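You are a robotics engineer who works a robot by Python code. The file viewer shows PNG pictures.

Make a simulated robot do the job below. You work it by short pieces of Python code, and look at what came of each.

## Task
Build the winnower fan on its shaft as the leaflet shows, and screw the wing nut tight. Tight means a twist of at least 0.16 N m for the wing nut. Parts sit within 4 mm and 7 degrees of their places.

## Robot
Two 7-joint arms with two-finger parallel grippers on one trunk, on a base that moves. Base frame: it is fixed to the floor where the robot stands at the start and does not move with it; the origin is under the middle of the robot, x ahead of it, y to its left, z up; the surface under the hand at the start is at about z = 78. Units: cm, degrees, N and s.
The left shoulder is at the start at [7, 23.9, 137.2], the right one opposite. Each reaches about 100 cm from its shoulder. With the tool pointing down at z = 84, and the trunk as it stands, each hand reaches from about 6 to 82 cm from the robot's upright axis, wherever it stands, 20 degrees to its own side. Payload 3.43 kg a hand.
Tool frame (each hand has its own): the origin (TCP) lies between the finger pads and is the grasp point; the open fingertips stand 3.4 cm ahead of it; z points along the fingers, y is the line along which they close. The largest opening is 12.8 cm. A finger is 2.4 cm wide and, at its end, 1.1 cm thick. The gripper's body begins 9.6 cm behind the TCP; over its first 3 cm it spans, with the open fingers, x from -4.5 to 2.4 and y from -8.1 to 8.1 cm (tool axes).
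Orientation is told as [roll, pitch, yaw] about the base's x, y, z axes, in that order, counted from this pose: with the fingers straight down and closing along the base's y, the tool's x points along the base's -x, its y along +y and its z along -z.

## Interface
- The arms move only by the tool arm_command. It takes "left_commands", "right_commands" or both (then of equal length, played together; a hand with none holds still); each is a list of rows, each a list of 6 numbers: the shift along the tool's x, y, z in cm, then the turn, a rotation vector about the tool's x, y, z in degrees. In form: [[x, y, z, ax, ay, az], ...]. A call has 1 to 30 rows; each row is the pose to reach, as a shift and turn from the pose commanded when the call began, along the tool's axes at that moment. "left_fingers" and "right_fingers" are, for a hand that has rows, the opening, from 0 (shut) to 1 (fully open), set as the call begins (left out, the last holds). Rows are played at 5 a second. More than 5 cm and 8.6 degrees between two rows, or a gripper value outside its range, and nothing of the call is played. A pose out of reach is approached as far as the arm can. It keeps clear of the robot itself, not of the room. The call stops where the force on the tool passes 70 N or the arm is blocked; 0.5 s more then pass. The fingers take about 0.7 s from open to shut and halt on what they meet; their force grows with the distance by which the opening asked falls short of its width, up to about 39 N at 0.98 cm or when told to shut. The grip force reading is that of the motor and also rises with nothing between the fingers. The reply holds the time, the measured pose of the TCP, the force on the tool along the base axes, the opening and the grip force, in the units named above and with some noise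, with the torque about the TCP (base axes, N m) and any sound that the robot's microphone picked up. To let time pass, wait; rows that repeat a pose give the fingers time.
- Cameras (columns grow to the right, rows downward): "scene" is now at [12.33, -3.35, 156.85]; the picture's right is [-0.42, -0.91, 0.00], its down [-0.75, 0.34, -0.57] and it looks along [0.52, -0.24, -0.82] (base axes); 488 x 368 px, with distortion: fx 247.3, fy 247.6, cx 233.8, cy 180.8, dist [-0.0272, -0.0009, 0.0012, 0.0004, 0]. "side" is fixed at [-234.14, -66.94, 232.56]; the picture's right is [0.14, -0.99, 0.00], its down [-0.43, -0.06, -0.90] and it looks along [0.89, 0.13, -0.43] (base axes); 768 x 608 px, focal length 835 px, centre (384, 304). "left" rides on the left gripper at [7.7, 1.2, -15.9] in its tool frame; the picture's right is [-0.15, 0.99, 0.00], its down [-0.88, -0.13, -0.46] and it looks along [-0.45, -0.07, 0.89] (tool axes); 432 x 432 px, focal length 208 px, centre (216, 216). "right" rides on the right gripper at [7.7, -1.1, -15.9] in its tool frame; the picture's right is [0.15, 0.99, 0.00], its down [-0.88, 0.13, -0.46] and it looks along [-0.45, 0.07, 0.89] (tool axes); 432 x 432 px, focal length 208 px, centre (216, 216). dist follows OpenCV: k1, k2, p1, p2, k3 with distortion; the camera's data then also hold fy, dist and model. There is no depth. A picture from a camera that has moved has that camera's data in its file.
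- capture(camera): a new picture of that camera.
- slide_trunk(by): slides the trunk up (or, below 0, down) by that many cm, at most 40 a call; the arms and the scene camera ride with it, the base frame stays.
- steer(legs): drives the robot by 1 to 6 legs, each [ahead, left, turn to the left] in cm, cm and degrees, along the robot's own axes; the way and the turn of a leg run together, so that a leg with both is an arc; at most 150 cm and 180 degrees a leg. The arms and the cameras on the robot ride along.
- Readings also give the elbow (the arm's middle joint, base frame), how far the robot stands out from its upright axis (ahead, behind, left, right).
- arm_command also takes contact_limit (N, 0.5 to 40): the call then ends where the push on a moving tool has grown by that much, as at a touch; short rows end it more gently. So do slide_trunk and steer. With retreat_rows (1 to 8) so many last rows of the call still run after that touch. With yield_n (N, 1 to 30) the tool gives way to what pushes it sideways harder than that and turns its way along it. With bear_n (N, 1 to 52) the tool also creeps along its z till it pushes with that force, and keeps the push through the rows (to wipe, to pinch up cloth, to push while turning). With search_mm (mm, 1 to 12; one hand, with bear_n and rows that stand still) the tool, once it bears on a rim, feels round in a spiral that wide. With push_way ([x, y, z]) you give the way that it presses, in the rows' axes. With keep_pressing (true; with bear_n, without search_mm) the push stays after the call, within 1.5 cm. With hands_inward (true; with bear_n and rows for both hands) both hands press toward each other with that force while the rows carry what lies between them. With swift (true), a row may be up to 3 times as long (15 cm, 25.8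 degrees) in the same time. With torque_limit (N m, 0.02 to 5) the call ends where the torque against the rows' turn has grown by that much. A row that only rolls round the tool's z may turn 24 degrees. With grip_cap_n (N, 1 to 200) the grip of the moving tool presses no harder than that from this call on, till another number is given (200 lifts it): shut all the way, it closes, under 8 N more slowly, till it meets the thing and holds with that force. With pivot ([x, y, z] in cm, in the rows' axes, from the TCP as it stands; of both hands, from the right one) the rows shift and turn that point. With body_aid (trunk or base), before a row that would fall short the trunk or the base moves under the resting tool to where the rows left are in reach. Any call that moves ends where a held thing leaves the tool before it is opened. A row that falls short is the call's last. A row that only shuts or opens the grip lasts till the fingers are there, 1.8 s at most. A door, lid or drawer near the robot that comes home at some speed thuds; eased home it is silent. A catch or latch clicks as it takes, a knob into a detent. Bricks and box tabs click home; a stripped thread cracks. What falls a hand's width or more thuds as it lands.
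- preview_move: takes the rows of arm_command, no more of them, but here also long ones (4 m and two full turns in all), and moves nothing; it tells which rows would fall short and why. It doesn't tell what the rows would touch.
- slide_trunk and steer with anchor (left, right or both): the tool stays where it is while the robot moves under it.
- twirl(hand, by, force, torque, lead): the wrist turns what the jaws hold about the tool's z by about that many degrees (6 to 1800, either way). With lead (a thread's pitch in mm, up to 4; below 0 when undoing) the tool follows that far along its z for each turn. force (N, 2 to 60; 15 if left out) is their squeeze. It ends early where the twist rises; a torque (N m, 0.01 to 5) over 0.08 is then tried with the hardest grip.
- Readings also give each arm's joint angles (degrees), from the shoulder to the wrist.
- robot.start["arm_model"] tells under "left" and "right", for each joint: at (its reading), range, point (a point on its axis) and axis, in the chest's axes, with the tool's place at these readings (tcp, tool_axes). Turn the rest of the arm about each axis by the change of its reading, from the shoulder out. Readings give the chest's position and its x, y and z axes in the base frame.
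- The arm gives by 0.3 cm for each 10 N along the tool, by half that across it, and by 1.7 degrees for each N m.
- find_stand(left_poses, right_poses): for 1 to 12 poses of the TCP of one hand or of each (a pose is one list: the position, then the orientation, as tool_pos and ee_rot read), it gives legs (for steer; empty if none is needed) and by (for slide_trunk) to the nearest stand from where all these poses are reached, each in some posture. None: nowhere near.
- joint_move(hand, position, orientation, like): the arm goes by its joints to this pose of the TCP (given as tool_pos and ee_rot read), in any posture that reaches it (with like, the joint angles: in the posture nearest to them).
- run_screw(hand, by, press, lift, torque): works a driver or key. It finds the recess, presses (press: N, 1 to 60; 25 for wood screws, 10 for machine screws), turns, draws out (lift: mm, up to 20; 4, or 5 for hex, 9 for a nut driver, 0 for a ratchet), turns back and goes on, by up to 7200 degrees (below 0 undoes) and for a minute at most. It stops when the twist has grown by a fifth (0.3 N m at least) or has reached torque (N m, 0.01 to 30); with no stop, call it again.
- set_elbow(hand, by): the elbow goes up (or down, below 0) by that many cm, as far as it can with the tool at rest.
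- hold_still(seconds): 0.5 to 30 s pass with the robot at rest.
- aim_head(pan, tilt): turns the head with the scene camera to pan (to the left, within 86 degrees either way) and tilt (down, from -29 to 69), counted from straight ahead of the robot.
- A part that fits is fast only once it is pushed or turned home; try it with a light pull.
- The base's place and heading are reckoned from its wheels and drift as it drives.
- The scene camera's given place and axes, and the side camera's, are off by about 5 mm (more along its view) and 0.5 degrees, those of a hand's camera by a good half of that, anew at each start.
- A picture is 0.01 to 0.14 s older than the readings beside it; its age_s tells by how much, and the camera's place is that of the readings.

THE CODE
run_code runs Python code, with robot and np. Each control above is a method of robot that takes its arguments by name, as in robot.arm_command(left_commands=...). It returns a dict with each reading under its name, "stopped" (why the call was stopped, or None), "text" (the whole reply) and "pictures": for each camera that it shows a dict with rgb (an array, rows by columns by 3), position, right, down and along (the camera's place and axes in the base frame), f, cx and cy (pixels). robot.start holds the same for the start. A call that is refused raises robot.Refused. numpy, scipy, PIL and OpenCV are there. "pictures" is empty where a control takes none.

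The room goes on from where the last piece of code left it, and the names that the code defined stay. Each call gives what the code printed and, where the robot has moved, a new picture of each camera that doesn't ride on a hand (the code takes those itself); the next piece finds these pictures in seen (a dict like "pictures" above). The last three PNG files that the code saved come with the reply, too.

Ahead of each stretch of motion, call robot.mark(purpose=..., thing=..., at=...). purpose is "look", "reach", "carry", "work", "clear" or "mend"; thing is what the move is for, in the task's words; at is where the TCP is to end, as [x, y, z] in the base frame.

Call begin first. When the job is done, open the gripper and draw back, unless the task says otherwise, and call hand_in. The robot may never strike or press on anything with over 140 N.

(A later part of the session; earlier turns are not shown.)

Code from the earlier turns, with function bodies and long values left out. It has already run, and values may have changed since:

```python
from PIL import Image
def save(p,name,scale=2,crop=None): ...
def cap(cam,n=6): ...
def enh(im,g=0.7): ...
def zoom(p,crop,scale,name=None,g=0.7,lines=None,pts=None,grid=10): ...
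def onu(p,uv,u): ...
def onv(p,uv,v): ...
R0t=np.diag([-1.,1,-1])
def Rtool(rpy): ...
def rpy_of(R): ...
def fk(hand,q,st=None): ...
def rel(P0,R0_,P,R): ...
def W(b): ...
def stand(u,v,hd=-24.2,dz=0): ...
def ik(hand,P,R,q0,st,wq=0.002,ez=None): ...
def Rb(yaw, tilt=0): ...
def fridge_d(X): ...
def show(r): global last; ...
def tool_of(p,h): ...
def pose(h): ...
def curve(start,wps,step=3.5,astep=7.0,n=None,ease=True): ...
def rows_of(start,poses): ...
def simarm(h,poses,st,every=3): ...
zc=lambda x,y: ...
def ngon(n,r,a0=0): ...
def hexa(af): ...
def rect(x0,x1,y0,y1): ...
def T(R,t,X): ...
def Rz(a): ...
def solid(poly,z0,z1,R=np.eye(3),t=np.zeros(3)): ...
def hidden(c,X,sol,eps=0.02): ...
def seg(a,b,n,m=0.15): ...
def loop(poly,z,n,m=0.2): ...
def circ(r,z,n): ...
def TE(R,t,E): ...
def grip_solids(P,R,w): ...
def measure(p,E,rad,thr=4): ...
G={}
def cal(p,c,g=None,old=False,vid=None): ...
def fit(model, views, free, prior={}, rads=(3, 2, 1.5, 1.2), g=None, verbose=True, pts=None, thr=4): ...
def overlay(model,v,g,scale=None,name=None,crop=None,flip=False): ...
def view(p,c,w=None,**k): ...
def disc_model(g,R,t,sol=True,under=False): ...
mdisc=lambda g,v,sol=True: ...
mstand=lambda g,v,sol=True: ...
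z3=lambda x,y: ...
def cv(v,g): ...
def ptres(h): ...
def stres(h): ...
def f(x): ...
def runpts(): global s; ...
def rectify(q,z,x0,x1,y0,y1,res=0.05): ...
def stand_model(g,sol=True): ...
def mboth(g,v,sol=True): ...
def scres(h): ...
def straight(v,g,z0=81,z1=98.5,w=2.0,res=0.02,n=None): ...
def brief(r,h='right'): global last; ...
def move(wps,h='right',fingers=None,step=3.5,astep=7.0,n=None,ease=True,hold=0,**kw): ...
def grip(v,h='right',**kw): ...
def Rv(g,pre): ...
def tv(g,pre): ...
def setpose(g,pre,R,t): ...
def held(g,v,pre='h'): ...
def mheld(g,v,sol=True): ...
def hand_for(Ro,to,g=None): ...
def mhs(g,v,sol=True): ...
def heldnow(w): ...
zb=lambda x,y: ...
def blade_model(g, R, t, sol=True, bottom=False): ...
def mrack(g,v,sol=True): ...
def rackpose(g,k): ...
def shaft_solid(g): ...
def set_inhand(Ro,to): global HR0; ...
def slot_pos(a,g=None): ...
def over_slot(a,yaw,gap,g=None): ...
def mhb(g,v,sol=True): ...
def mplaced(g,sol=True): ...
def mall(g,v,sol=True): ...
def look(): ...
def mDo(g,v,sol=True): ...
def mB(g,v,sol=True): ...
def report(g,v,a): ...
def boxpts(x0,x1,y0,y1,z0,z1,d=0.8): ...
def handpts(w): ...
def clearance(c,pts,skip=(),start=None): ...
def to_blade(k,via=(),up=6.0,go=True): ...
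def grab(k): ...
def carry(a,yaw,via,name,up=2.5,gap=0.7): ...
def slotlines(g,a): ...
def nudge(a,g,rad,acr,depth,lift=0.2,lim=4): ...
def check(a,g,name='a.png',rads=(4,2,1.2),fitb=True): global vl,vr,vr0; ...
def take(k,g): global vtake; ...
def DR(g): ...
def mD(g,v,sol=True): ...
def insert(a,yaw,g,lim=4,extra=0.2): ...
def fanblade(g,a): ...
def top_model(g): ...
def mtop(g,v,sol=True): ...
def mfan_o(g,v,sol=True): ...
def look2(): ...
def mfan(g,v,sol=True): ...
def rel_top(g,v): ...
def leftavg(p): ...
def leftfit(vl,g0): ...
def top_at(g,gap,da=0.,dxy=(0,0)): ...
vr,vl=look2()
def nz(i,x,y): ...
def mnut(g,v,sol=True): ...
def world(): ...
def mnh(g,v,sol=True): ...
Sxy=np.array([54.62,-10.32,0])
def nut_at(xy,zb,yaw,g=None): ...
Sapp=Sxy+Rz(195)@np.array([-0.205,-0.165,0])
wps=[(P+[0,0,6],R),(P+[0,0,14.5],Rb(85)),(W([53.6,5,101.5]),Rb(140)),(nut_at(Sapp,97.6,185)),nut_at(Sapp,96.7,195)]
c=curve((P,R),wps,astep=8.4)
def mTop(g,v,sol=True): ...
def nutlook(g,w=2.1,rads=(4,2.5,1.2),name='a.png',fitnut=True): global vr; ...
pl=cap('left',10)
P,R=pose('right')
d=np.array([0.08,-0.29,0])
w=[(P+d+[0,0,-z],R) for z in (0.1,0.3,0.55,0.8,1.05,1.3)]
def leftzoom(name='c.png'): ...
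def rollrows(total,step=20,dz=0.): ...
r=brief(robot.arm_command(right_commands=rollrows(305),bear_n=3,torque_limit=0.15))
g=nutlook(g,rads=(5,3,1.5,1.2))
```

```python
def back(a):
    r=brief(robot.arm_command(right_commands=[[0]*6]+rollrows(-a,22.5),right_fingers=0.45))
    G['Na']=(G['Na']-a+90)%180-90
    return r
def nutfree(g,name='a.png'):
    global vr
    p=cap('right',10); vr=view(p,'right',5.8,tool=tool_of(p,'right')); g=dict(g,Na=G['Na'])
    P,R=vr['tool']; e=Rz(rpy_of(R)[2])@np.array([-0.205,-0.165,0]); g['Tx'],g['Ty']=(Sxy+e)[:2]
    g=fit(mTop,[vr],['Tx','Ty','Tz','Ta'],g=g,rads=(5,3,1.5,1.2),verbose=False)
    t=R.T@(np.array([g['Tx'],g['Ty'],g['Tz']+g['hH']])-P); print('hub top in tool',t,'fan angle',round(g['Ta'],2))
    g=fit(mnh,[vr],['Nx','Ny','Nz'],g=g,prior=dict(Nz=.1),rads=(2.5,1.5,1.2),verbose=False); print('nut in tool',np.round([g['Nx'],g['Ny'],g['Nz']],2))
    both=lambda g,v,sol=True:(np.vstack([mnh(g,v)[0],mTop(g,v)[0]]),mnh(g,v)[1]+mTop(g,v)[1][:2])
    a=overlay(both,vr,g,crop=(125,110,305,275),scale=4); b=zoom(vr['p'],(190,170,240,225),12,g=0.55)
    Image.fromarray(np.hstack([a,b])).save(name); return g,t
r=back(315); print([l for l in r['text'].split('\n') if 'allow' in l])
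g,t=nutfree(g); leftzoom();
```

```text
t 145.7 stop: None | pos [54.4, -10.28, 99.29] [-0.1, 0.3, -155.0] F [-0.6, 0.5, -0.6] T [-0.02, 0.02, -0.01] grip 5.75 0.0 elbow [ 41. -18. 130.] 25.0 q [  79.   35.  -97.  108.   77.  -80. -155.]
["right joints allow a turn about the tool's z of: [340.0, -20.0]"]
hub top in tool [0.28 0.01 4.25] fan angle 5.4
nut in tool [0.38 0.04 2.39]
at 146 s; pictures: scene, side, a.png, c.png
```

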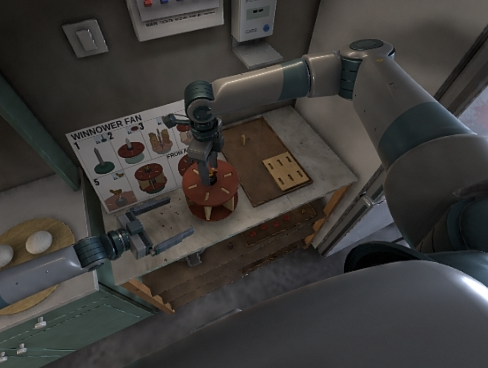

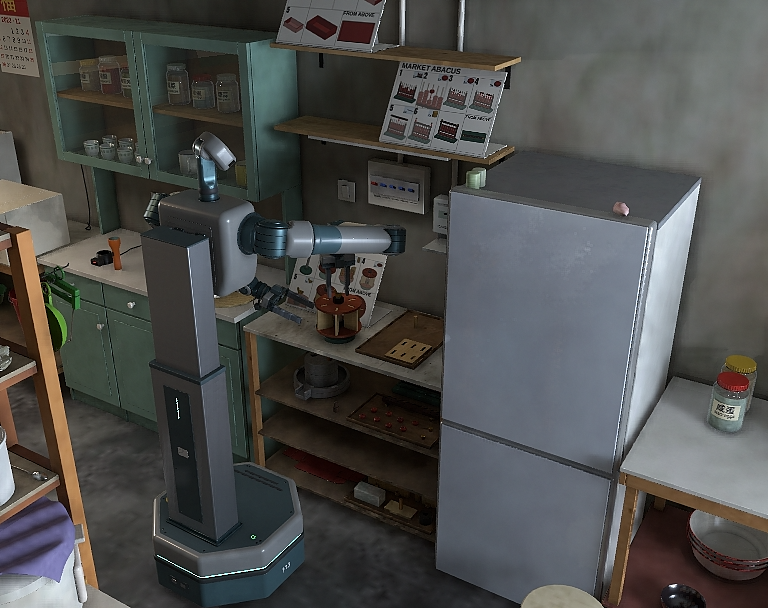

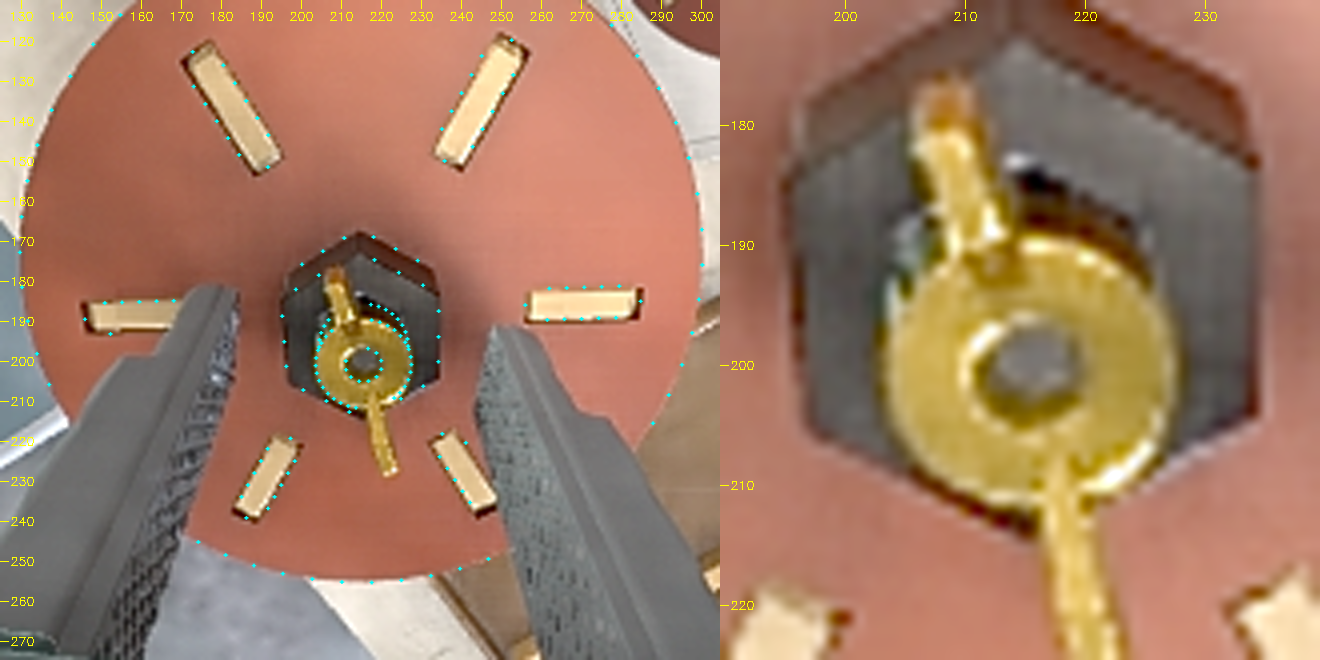

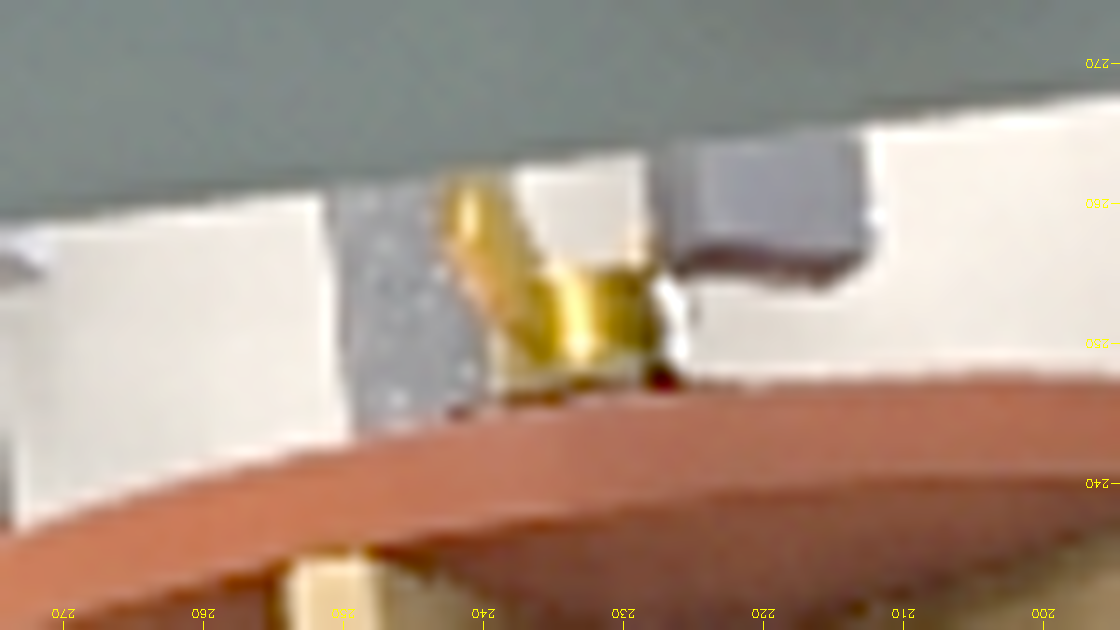

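```python
turned=305
def fwd(a,lim=0.12,bear=2,step=20):
    global turned
    y0=last['right_ee_rot'][2]
    r=brief(robot.arm_command(right_commands=[[0]*6]+rollrows(a,step),right_fingers=0.0,bear_n=bear,torque_limit=lim))
    turned+=a; return r
r=fwd(315)
g.update(Nx=0.27,Ny=0.0,Nz=2.62,Na=G['Na']); P,R=pose('right'); g['Tx'],g['Ty']=(Sxy+Rz(rpy_of(R)[2])@np.array([-0.205,-0.165,0]))[:2]
g=nutlook(g,rads=(5,3,1.5,1.2)); leftzoom();
```

```text
t 151.3 stop: None | pos [54.36, -10.46, 99.08] [0.4, -0.2, -110.3] F [2.1, -1.6, 3.1] T [0.01, 0.01, 0.01] grip 1.93 38.5 elbow [ 36. -15. 113.] 28.0 q [  50.   29.  -56.  107.   58. -109.  149.]
Nx=0.27(0.01) Ny=-0.03(0.01)
n,med px [(49, 0.32)]
Tx=54.55(0.01) Ty=-10.15(0.01) Tz=92.71(0.01) Ta=5.12(0.07)
n,med px [(117, 0.17)]
nut base rel. hub top [ 0.01 -0.02  0.4 ] tool [   0.22   -0.12 -110.39]
at 151 s; pictures: scene, side, a.png, c.png
```

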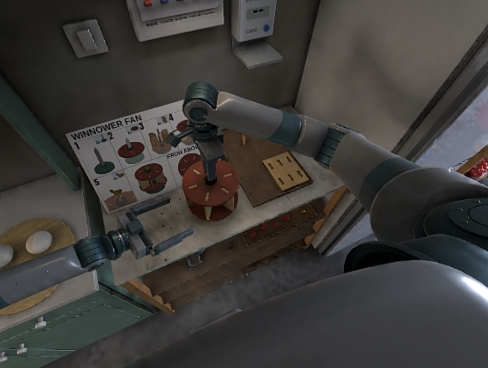

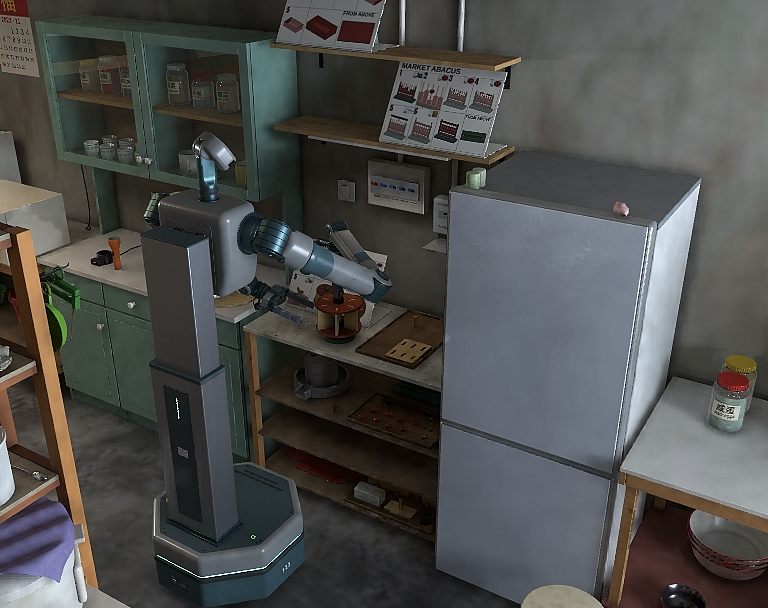

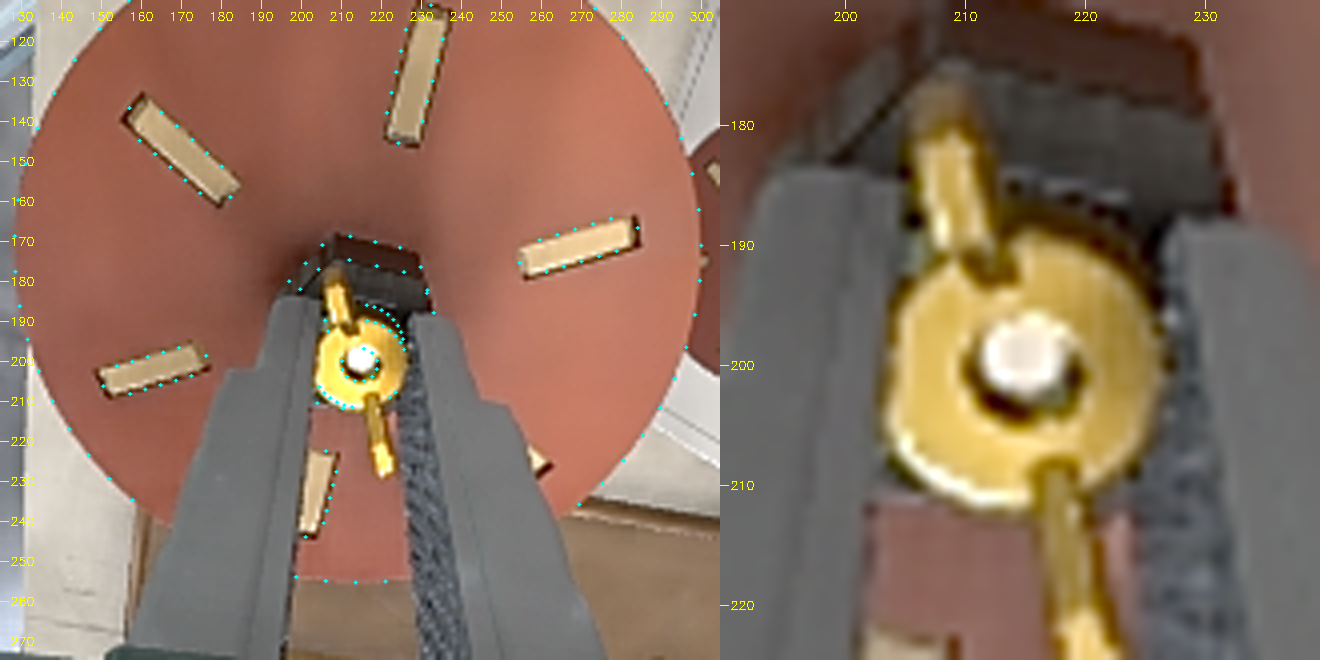

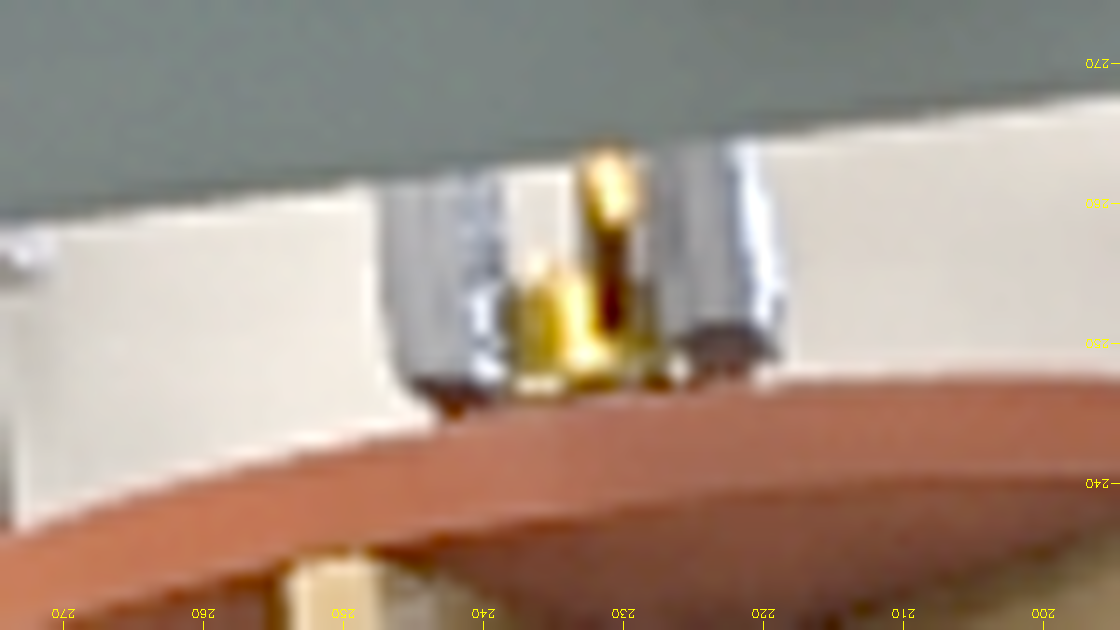

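```python
def back(a,lift=0.08):
    rows=[[0]*6]+rollrows(-a,22.5)
    for q_ in rows: q_[2]=-lift
    r=brief(robot.arm_command(right_commands=rows,right_fingers=0.45))
    G['Na']=(G['Na']-a+90)%180-90
    return r
def hubz(w):
    p=cap('right',8); v=view(p,'right',w,tool=tool_of(p,'right')); P,R=v['tool']; g=dict(G,Nx=0.27,Ny=0.,Nz=2.6)
    g['Tx'],g['Ty']=(Sxy+Rz(rpy_of(R)[2])@np.array([-0.205,-0.165,0]))[:2]; g['Ta']=4.6
    def m(g,v,sol=True):
        E,S=mTop(g,v,sol); return E[:96],S
    g=fit(m,[v],['Tx','Ty','Tz','Ta'],g=g,rads=(5,3,1.5,1.2),verbose=False)
    t=R.T@(np.array([g['Tx'],g['Ty'],g['Tz']+g['hH']])-P)
    g=fit(mnh,[dict(v,occ=grip_solids(P,R,w+0.25))],['Nx','Ny'],g=g,rads=(2.5,1.5,1.2),verbose=False)
    # the nut is coaxial with the hub: its height follows from the parallax
    c=R.T@(cv(v,g)['position']-P); n=np.array([g['Nx'],g['Ny'],g['Nz']]); s=(t[0]-c[0])/(n[0]-c[0]); zt=c[2]+s*(n[2]-c[2])
    print('   hub top in tool',t,'nut top z',round(zt,2),'gap',round(t[2]-zt-g['nH'],2),'fan',round(g['Ta'],1),'turned',turned); return v,g
hubz(2.1)
for a in (225,315):
    r=back(a); hubz(5.8)
    r=fwd(a); v,g=hubz(2.1)
    if r['stopped']: break
zoom(v['p'],(190,170,240,225),12,'a.png',g=0.55); leftzoom();
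```

```text
hub top in tool [ 0.28 -0.06  4.15] nut top z 2.59 gap 0.43 fan 4.2 turned 620
t 154.5 stop: None | pos [54.31, -10.44, 99.09] [-0.1, 0.0, 114.9] F [-0.4, 0.1, 0.2] T [0.03, 0.0, -0.04] grip 5.71 0.1 elbow [ 41. -18. 126.] 24.0 q [ 73.  35. -89. 107.  74. -86. -66.]
   hub top in tool [ 0.17 -0.12  4.17] nut top z 2.7 gap 0.35 fan 3.9 turned 620
t 158.9 stop: None | pos [54.55, -10.26, 99.03] [0.4, 0.0, -110.3] F [2.1, 1.0, 1.4] T [0.05, -0.02, 0.05] grip 1.93 39.5 elbow [ 36. -15. 114.] 28.0 q [  50.   29.  -57.  107.   59. -108.  149.]
   hub top in tool [ 0.18 -0.05  4.08] nut top z 2.54 gap 0.41 fan 5.3 turned 845
t 162.8 stop: None | pos [54.44, -10.37, 99.08] [0.2, 0.2, -155.3] F [0.6, -0.3, 0.2] T [0.0, -0.03, 0.03] grip 5.74 0.1 elbow [ 41. -18. 129.] 24.0 q [  80.   35.  -98.  107.   77.  -79. -154.]
   hub top in tool [ 0.28 -0.05  4.04] nut top z 2.66 gap 0.26 fan 5.2 turned 845
t 168.3 stop: None | pos [54.41, -10.4, 98.88] [0.3, 0.0, -110.1] F [3.6, 0.1, 0.2] T [0.05, -0.01, 0.0] grip 1.97 39.2 elbow [ 36. -15. 114.] 28.0 q [  51.   29.  -58.  107.   59. -108.  149.]
   hub top in tool [ 0.25 -0.06  3.95] nut top z 2.49 gap 0.33 fan 2.7 turned 1160
at 168 s; pictures: scene, side, a.png, c.png
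```

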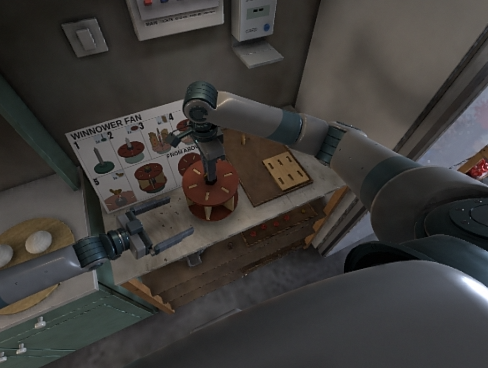

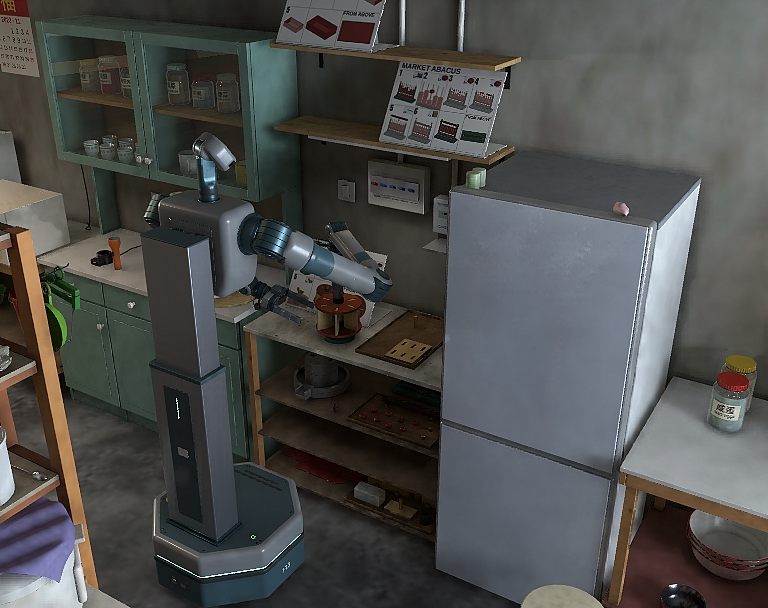

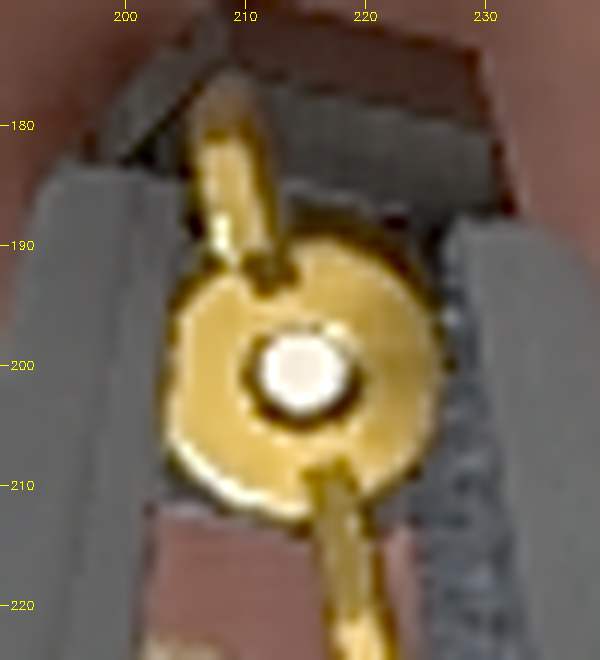

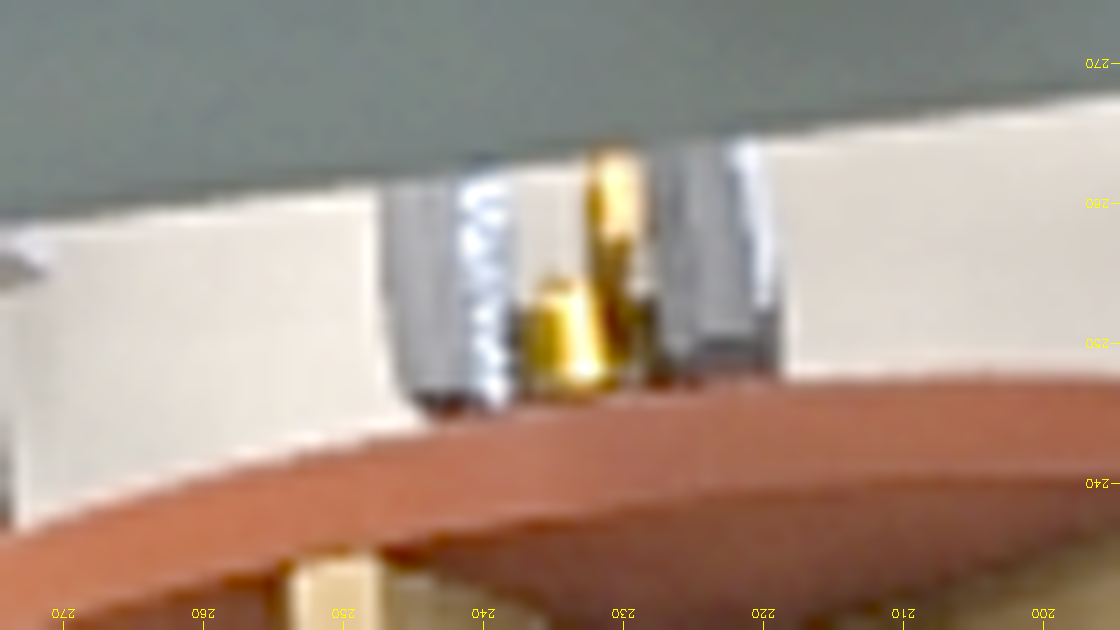

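```python
for a,stp in ((225,20),(315,11.5)):
    r=back(a); hubz(5.8)
    r=fwd(a,step=stp); v,g=hubz(2.1)
    if r['stopped']: break
zoom(v['p'],(190,170,240,225),12,'a.png',g=0.55); leftzoom();
```

```text
t 171.4 stop: None | pos [54.36, -10.42, 99.0] [-0.1, 0.0, 115.0] F [-0.1, -0.3, 0.5] T [0.01, -0.02, -0.04] grip 5.75 0.0 elbow [ 41. -18. 126.] 24.0 q [ 73.  35. -89. 107.  74. -85. -66.]
   hub top in tool [ 0.18 -0.15  4.  ] nut top z 2.66 gap 0.21 fan 2.9 turned 1160
t 175.8 stop: None | pos [54.68, -10.31, 98.9] [0.0, 0.0, -110.2] F [1.5, 1.8, -0.6] T [0.02, 0.0, 0.01] grip 1.95 39.4 elbow [ 36. -15. 114.] 28.0 q [  51.   29.  -58.  107.   59. -108.  149.]
   hub top in tool [ 0.2  -0.04  3.93] nut top z 2.53 gap 0.28 fan 5.3 turned 1385
t 179.8 stop: None | pos [54.63, -10.32, 98.95] [0.0, 0.3, -155.1] F [0.1, -1.1, -0.4] T [-0.02, 0.01, -0.01] grip 5.77 0.2 elbow [ 41. -18. 129.] 24.0 q [  79.   35.  -97.  107.   77.  -80. -155.]
   hub top in tool [ 0.24 -0.03  3.96] nut top z 2.73 gap 0.1 fan 5.3 turned 1385
t 182.3 stop: stopped in row 7 (right hand): the torque grew by the amount asked; the commanded pose is now the measured one | pos [54.35, -10.35, 98.92] [-0.1, 0.2, 164.9] F [1.1, 2.3, 0.0] T [0.03, 0.02, -0.22] grip 1.95 39.2 elbow [ 41. -18. 127.] 24.0 q [  76.   35.  -93.  107.   75.  -83. -116.]
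   > stopped in row 7 (right hand): the torque grew by the amount asked; the commanded pose is now the measured one
   hub top in tool [ 0.26 -0.03  3.94] nut top z 2.73 gap 0.08 fan 4.9 turned 1700
at 182 s; pictures: scene, side, a.png, c.png
```

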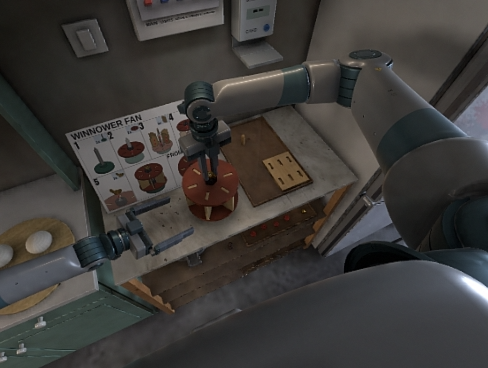

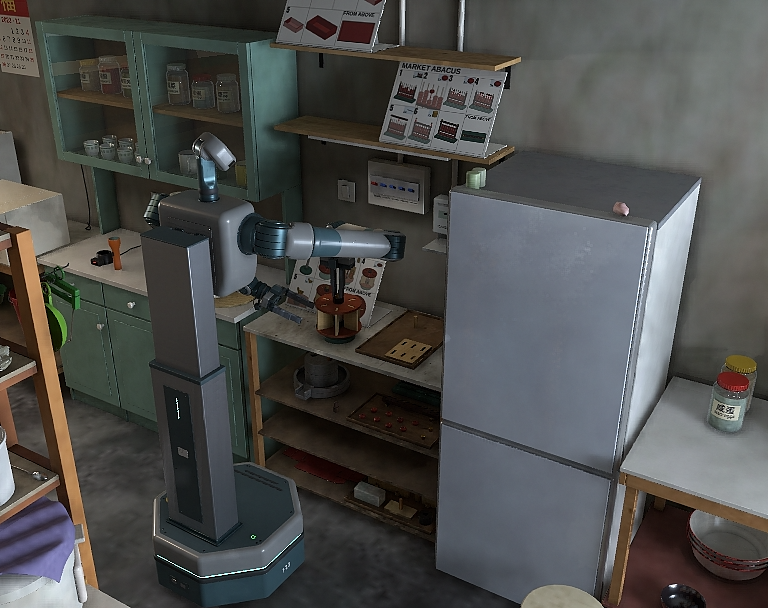

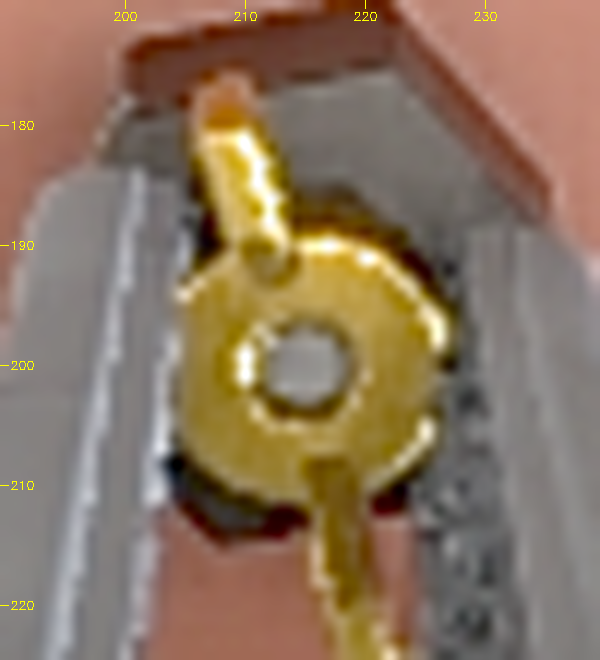

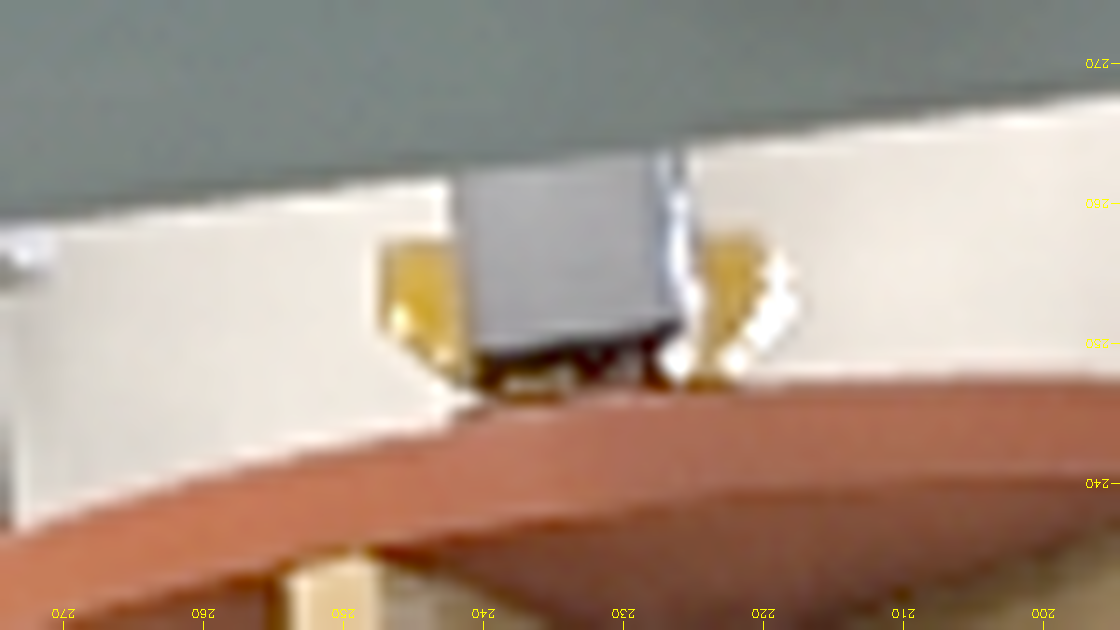

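```python
turned=1385+40
r=robot.hold_still(seconds=0.5); print(r['text'])
```

```text
clock: 182.9
left_tool_pos: [56.22, 5.6, 87.69]
left_ee_rot: [0.5, -69.8, -99.8]
left_ft_force: [0.3, 0.4, 0.4]
left_mean force: [-0.34, -0.19, -0.24]
left_wrist_torque: [0.01, 0.01, -0.01]
left_grip_width: 12.81
left_gripper_force: 0.0
left_joint angles: [50.0, 39.1, -100.7, 97.5, 30.6, 8.5, 17.9]
left_elbow: [59.97, 56.53, 113.92]
right_tool_pos: [54.35, -10.35, 98.92]
right_ee_rot: [-0.1, 0.1, 165.6]
right_ft_force: [1.1, 1.2, -0.3]
right_mean force: [1.02, 1.5, -0.04]
right_wrist_torque: [0.05, -0.05, -0.21]
right_grip_width: 1.95
right_gripper_force: 39.1
right_joint angles: [75.9, 34.9, -93.0, 107.3, 75.3, -82.7, -116.1]
right_elbow: [29.74, -33.44, 127.49]
trunk travel left (down, up): [-84.9, 9.1]
robot x, y, heading: [9.21, 25.54, -23.9]
stands out: [65.6, 29.9, 56.4, 52.6]
chest position: [10.07, 25.8, 136.83]
chest axes: [[0.9125, -0.4091, -0.0041], [0.4091, 0.9125, -0.0003], [0.0038, -0.0014, 1.0]]
head pan, tilt: [-24.7, 55.0]
at 183 s; pictures: scene, side
```

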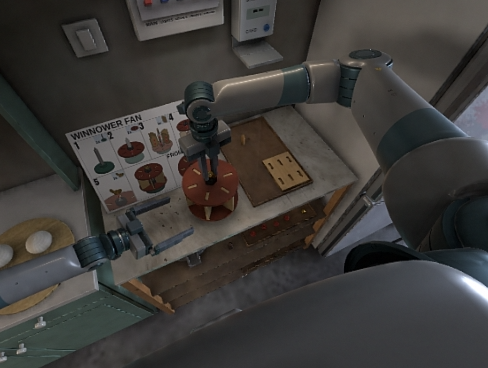

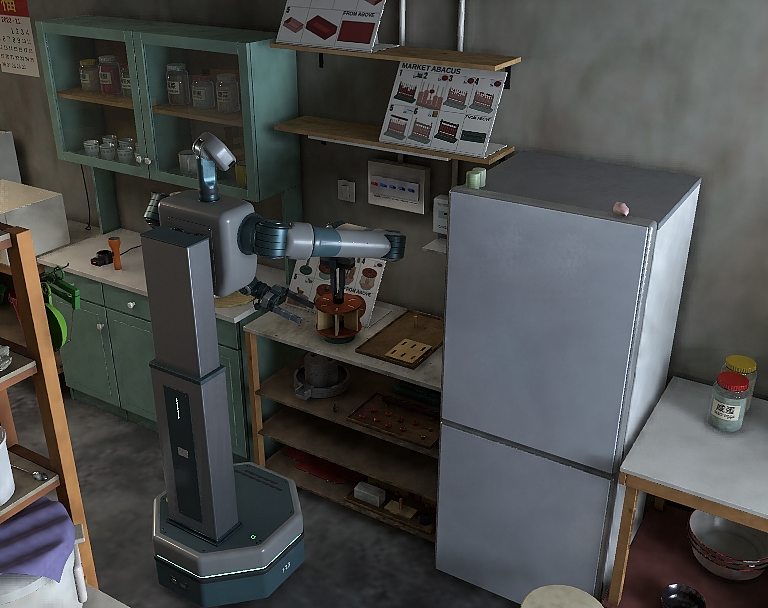

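```python
r=brief(robot.arm_command(right_commands=rollrows(8,0.7),torque_limit=0.48))
v,g=hubz(2.1); zoom(v['p'],(190,170,240,225),12,'a.png',g=0.55); leftzoom();
```

```text
t 185.9 stop: None | pos [54.34, -10.34, 98.92] [-0.2, 0.1, 158.6] F [0.5, 1.8, 0.5] T [-0.01, -0.02, 0.29] grip 1.95 39.6 elbow [ 41. -19. 128.] 24.0 q [  75.   35.  -92.  107.   75.  -83. -110.]
   hub top in tool [ 0.28 -0.03  3.95] nut top z 2.72 gap 0.1 fan 4.2 turned 1425
at 186 s; pictures: scene, side, a.png, c.png
```

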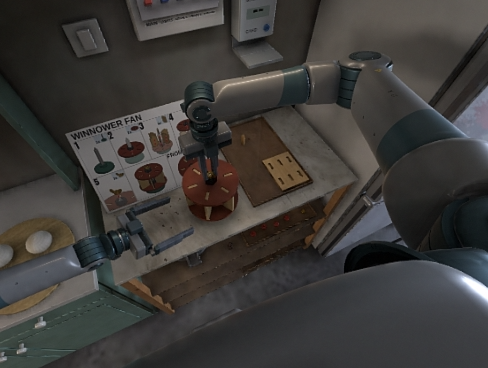

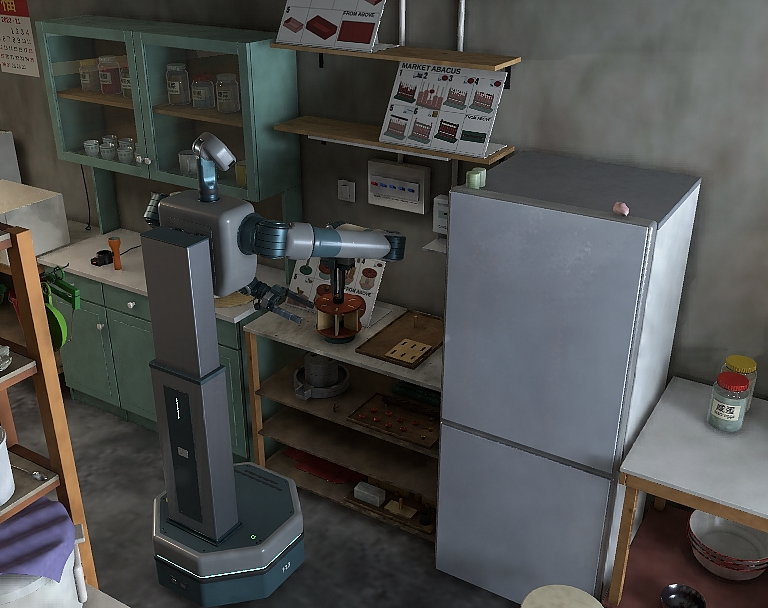

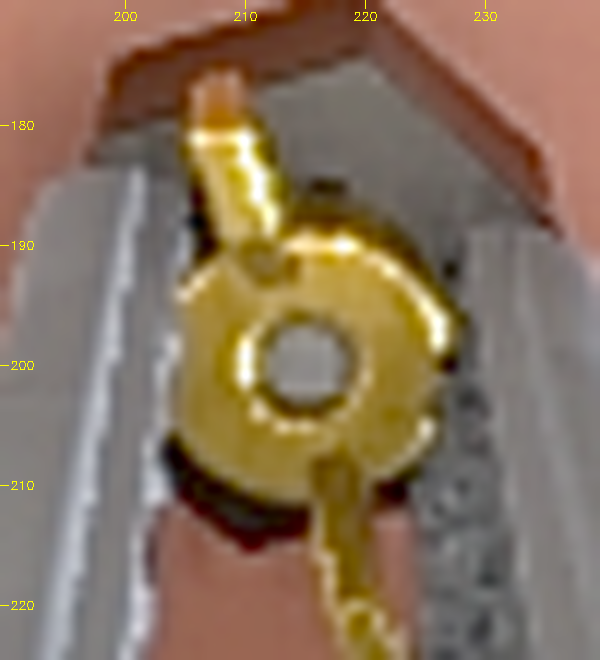

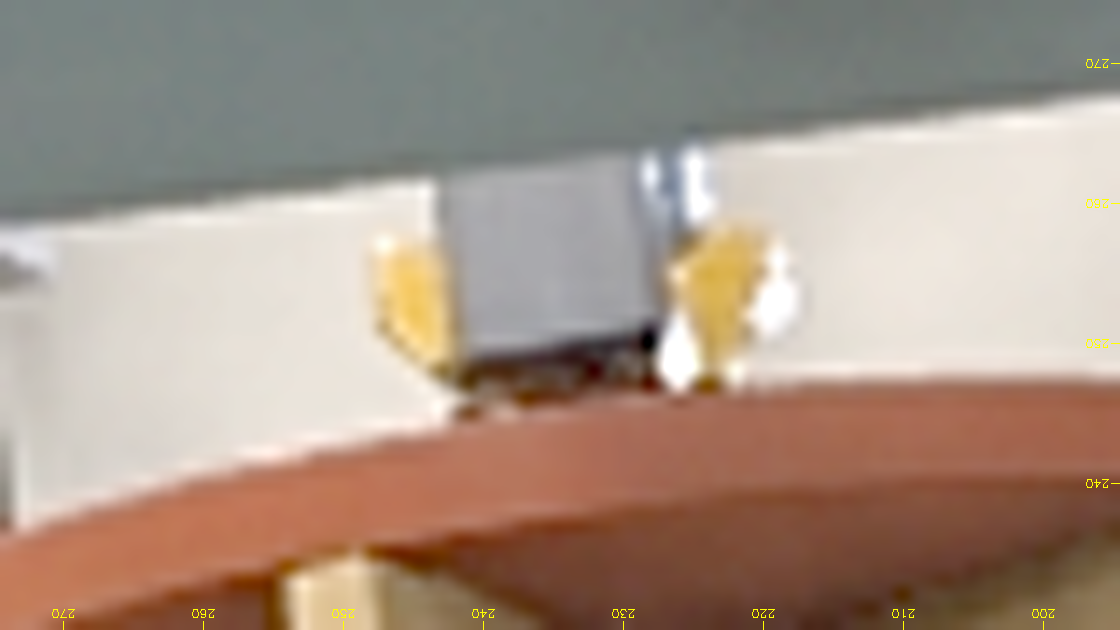

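```python
robot.mark(purpose='clear',thing='wing nut',at=list(W([49,-1,110])))
r=grip(1.0)
sr=pose('right'); sl=pose('left')
cr=curve(sr,[(sr[0]+[0,0,5],Rb(155)),(W([50,0,109]),Rb(100,15))]); n=len(cr)
cl=curve(sl,[(sl[0]-sl[1][:,2]*6+[0,0,5],sl[1])],n=n)
m=clearance(cr,handpts(12.8),start=sr); simarm('right',cr,last,every=4); simarm('left',cl,last,every=20)
if m>0.2:
    r=brief(robot.arm_command(right_commands=rows_of(sr,cr),left_commands=rows_of(sl,cl),right_fingers=1.0)); print(r['left_tool_pos'],r['left_ft_force'])
    rF=cap('right',12); lF=cap('left',10); sF=cap('scene',8)
    save(enh(rF['rgb']),'a.png',2.5); save(enh(np.ascontiguousarray(lF['rgb'][::-1,::-1])),'b.png',2.5); save(enh(sF['rgb'][90:250,60:345]),'c.png',4.5)
```

```text
t 187.0 stop: None | pos [54.3, -10.38, 98.93] [0.0, 0.3, 158.2] F [0.7, -0.6, 0.1] T [0.0, 0.0, 0.0] grip 12.8 0.1 elbow [ 41. -19. 128.] 24.0 q [  75.   35.  -92.  107.   75.  -83. -109.]
   > left_mean force: [0.24, 0.05, 0.17]
   > right_mean force: [-0.06, 0.54, -0.29]
clearance (cm,row): {} rows 12
right 0 [  77.   35.  -91.  107.   77.  -85. -108.] 0.0 tcp [ 54.  13. 101.] elbow [ 41. -18. 128.] wrist [ 54.  13. 125.] 24.0
right 4 [ 80.  38. -87. 108.  87. -88. -92.] 0.0 tcp [ 54.  11. 107.] elbow [ 40. -20. 131.] wrist [ 55.  10. 130.] 22.0
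right 8 [ 79.  49. -83. 110.  94. -87. -77.] 0.0 tcp [ 52.   5. 109.] elbow [ 35. -26. 132.] wrist [ 55.   1. 132.] 16.0
right 11 [ 78.  57. -82. 111.  98. -85. -71.] 0.0 tcp [ 50.   0. 109.] elbow [ 31. -30. 132.] wrist [ 53.  -5. 132.] 12.0
left 0 [  51.   39. -101.   98.   31.    8.   18.] 0.0 tcp [49. 28. 88.] elbow [ 32.  76. 114.] wrist [43. 50. 96.] 119.0
left 11 [  57.   49. -104.  109.   32.    7.   21.] 0.0 tcp [48. 33. 95.] elbow [ 30.  82. 120.] wrist [ 42.  55. 103.] 124.0
t 189.9 stop: None | pos [45.58, -20.59, 108.99] [0.1, -15.2, 99.7] F [0.8, -0.3, -0.9] T [-0.01, 0.02, 0.02] grip 12.8 0.0 elbow [ 31. -31. 132.] 12.0 q [ 77.  57. -81. 112.  97. -86. -70.]
[57.19, 11.17, 94.73] [-0.8, 0.5, -0.3]
at 190 s; pictures: scene, side, a.png, b.png, c.png
```

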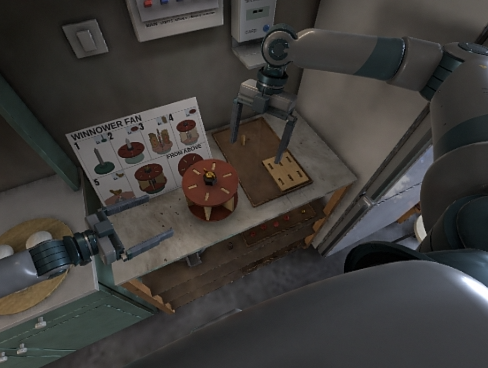

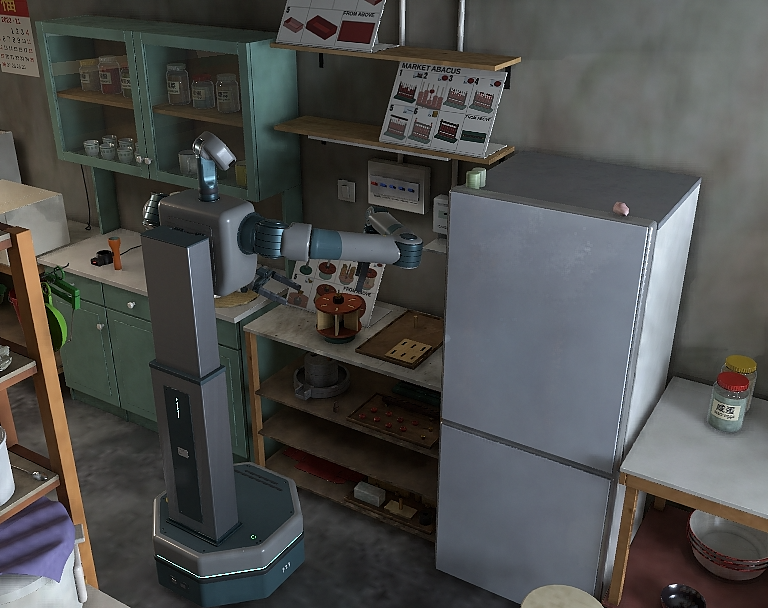

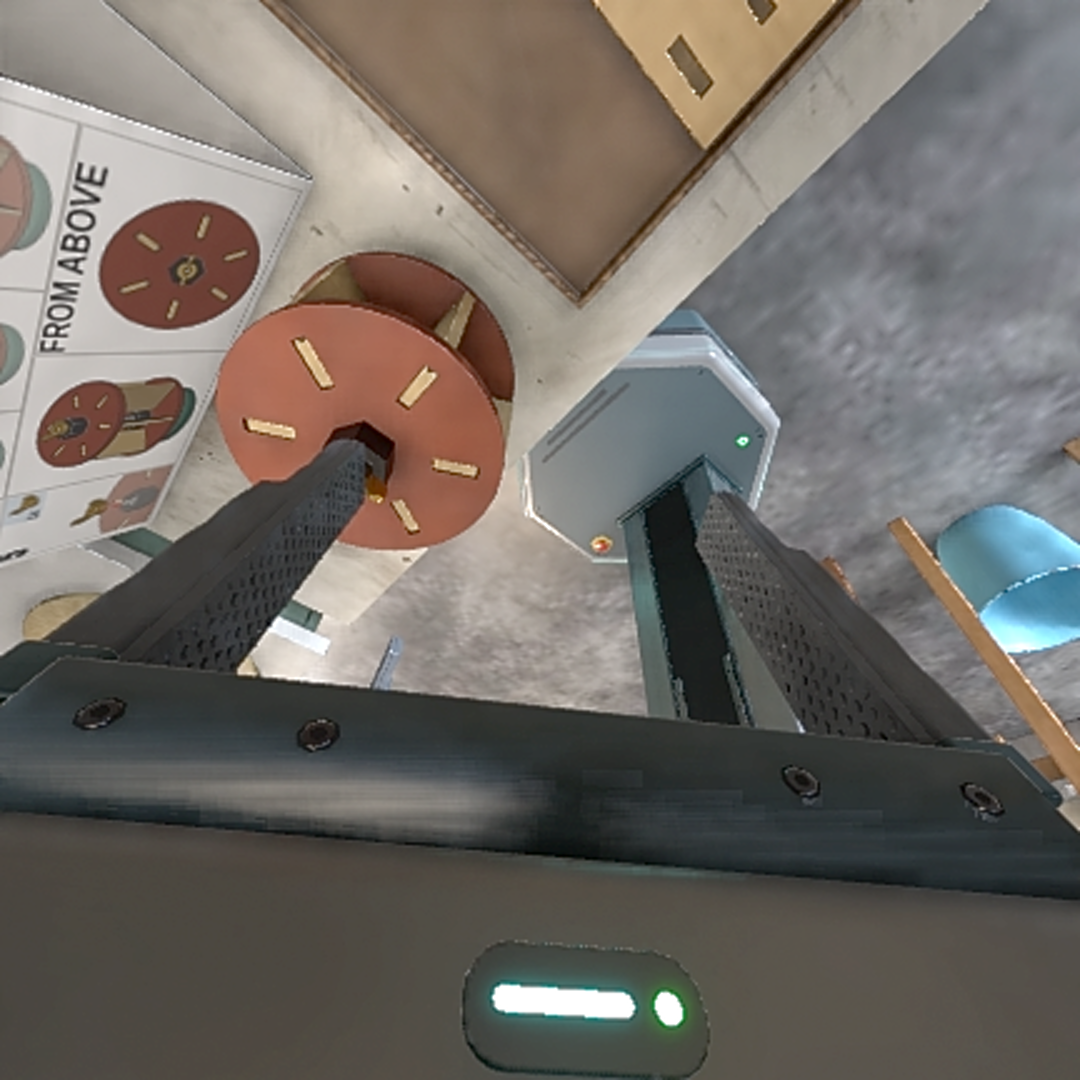

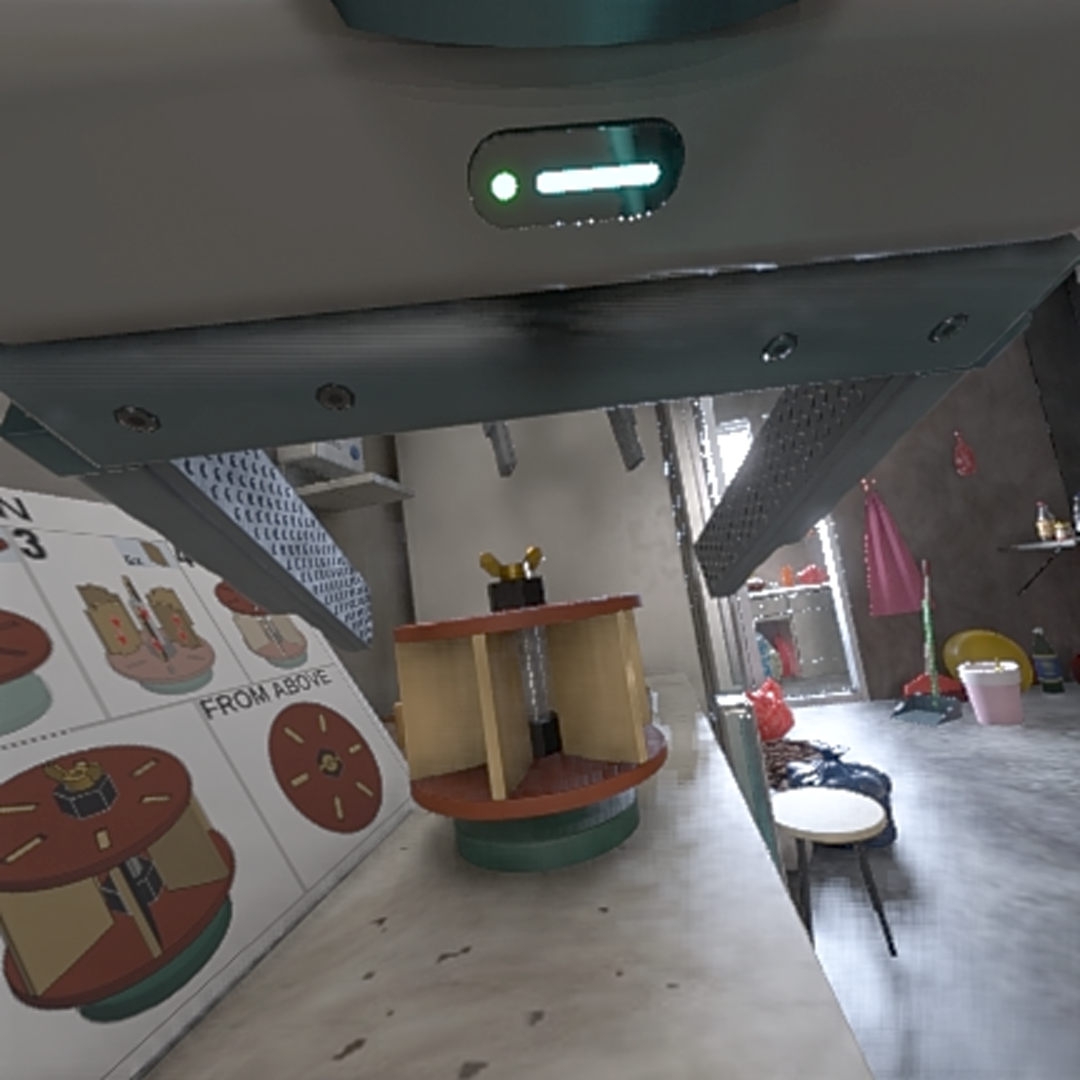

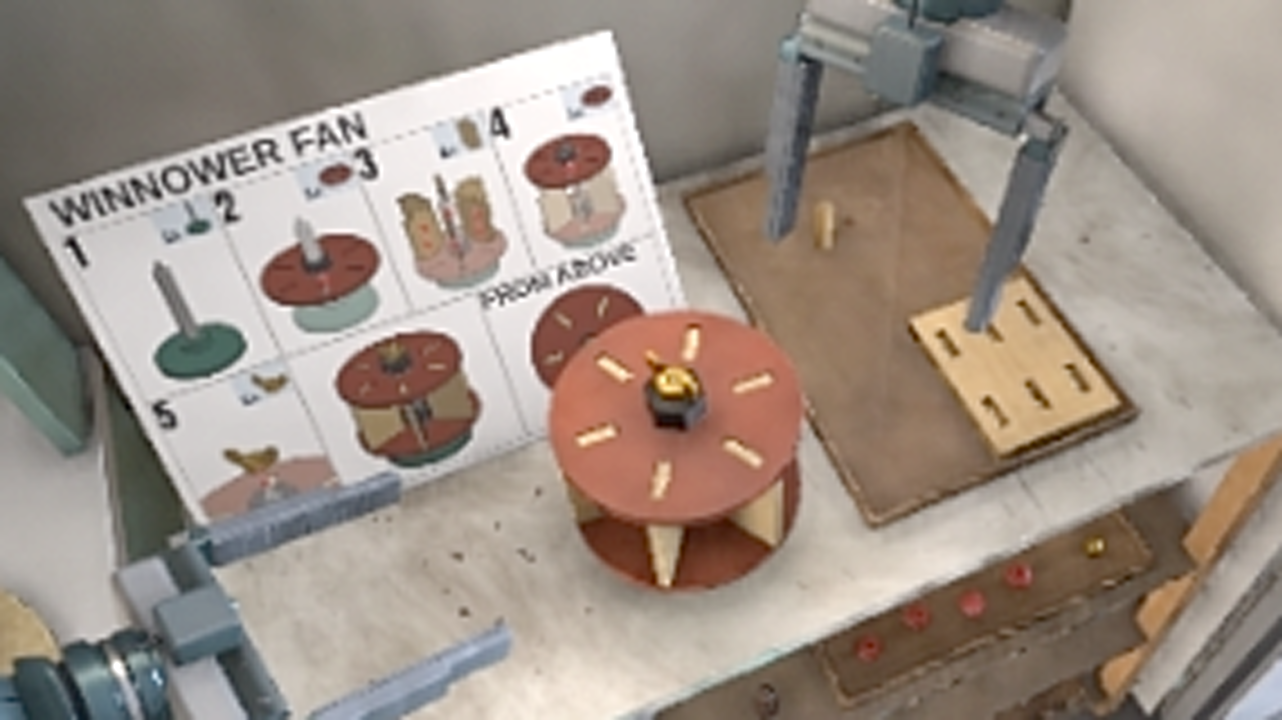

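```python
Image.fromarray(np.ascontiguousarray(zoom(lF,(205,180,247,220),24,g=0.55,grid=0)[::-1,::-1])).save('a.png')
Image.fromarray(np.ascontiguousarray(zoom(lF,(158,78,282,220),7,g=0.6,grid=0)[::-1,::-1])).save('b.png')
```

```text
at 190 s; pictures: a.png, b.png
```

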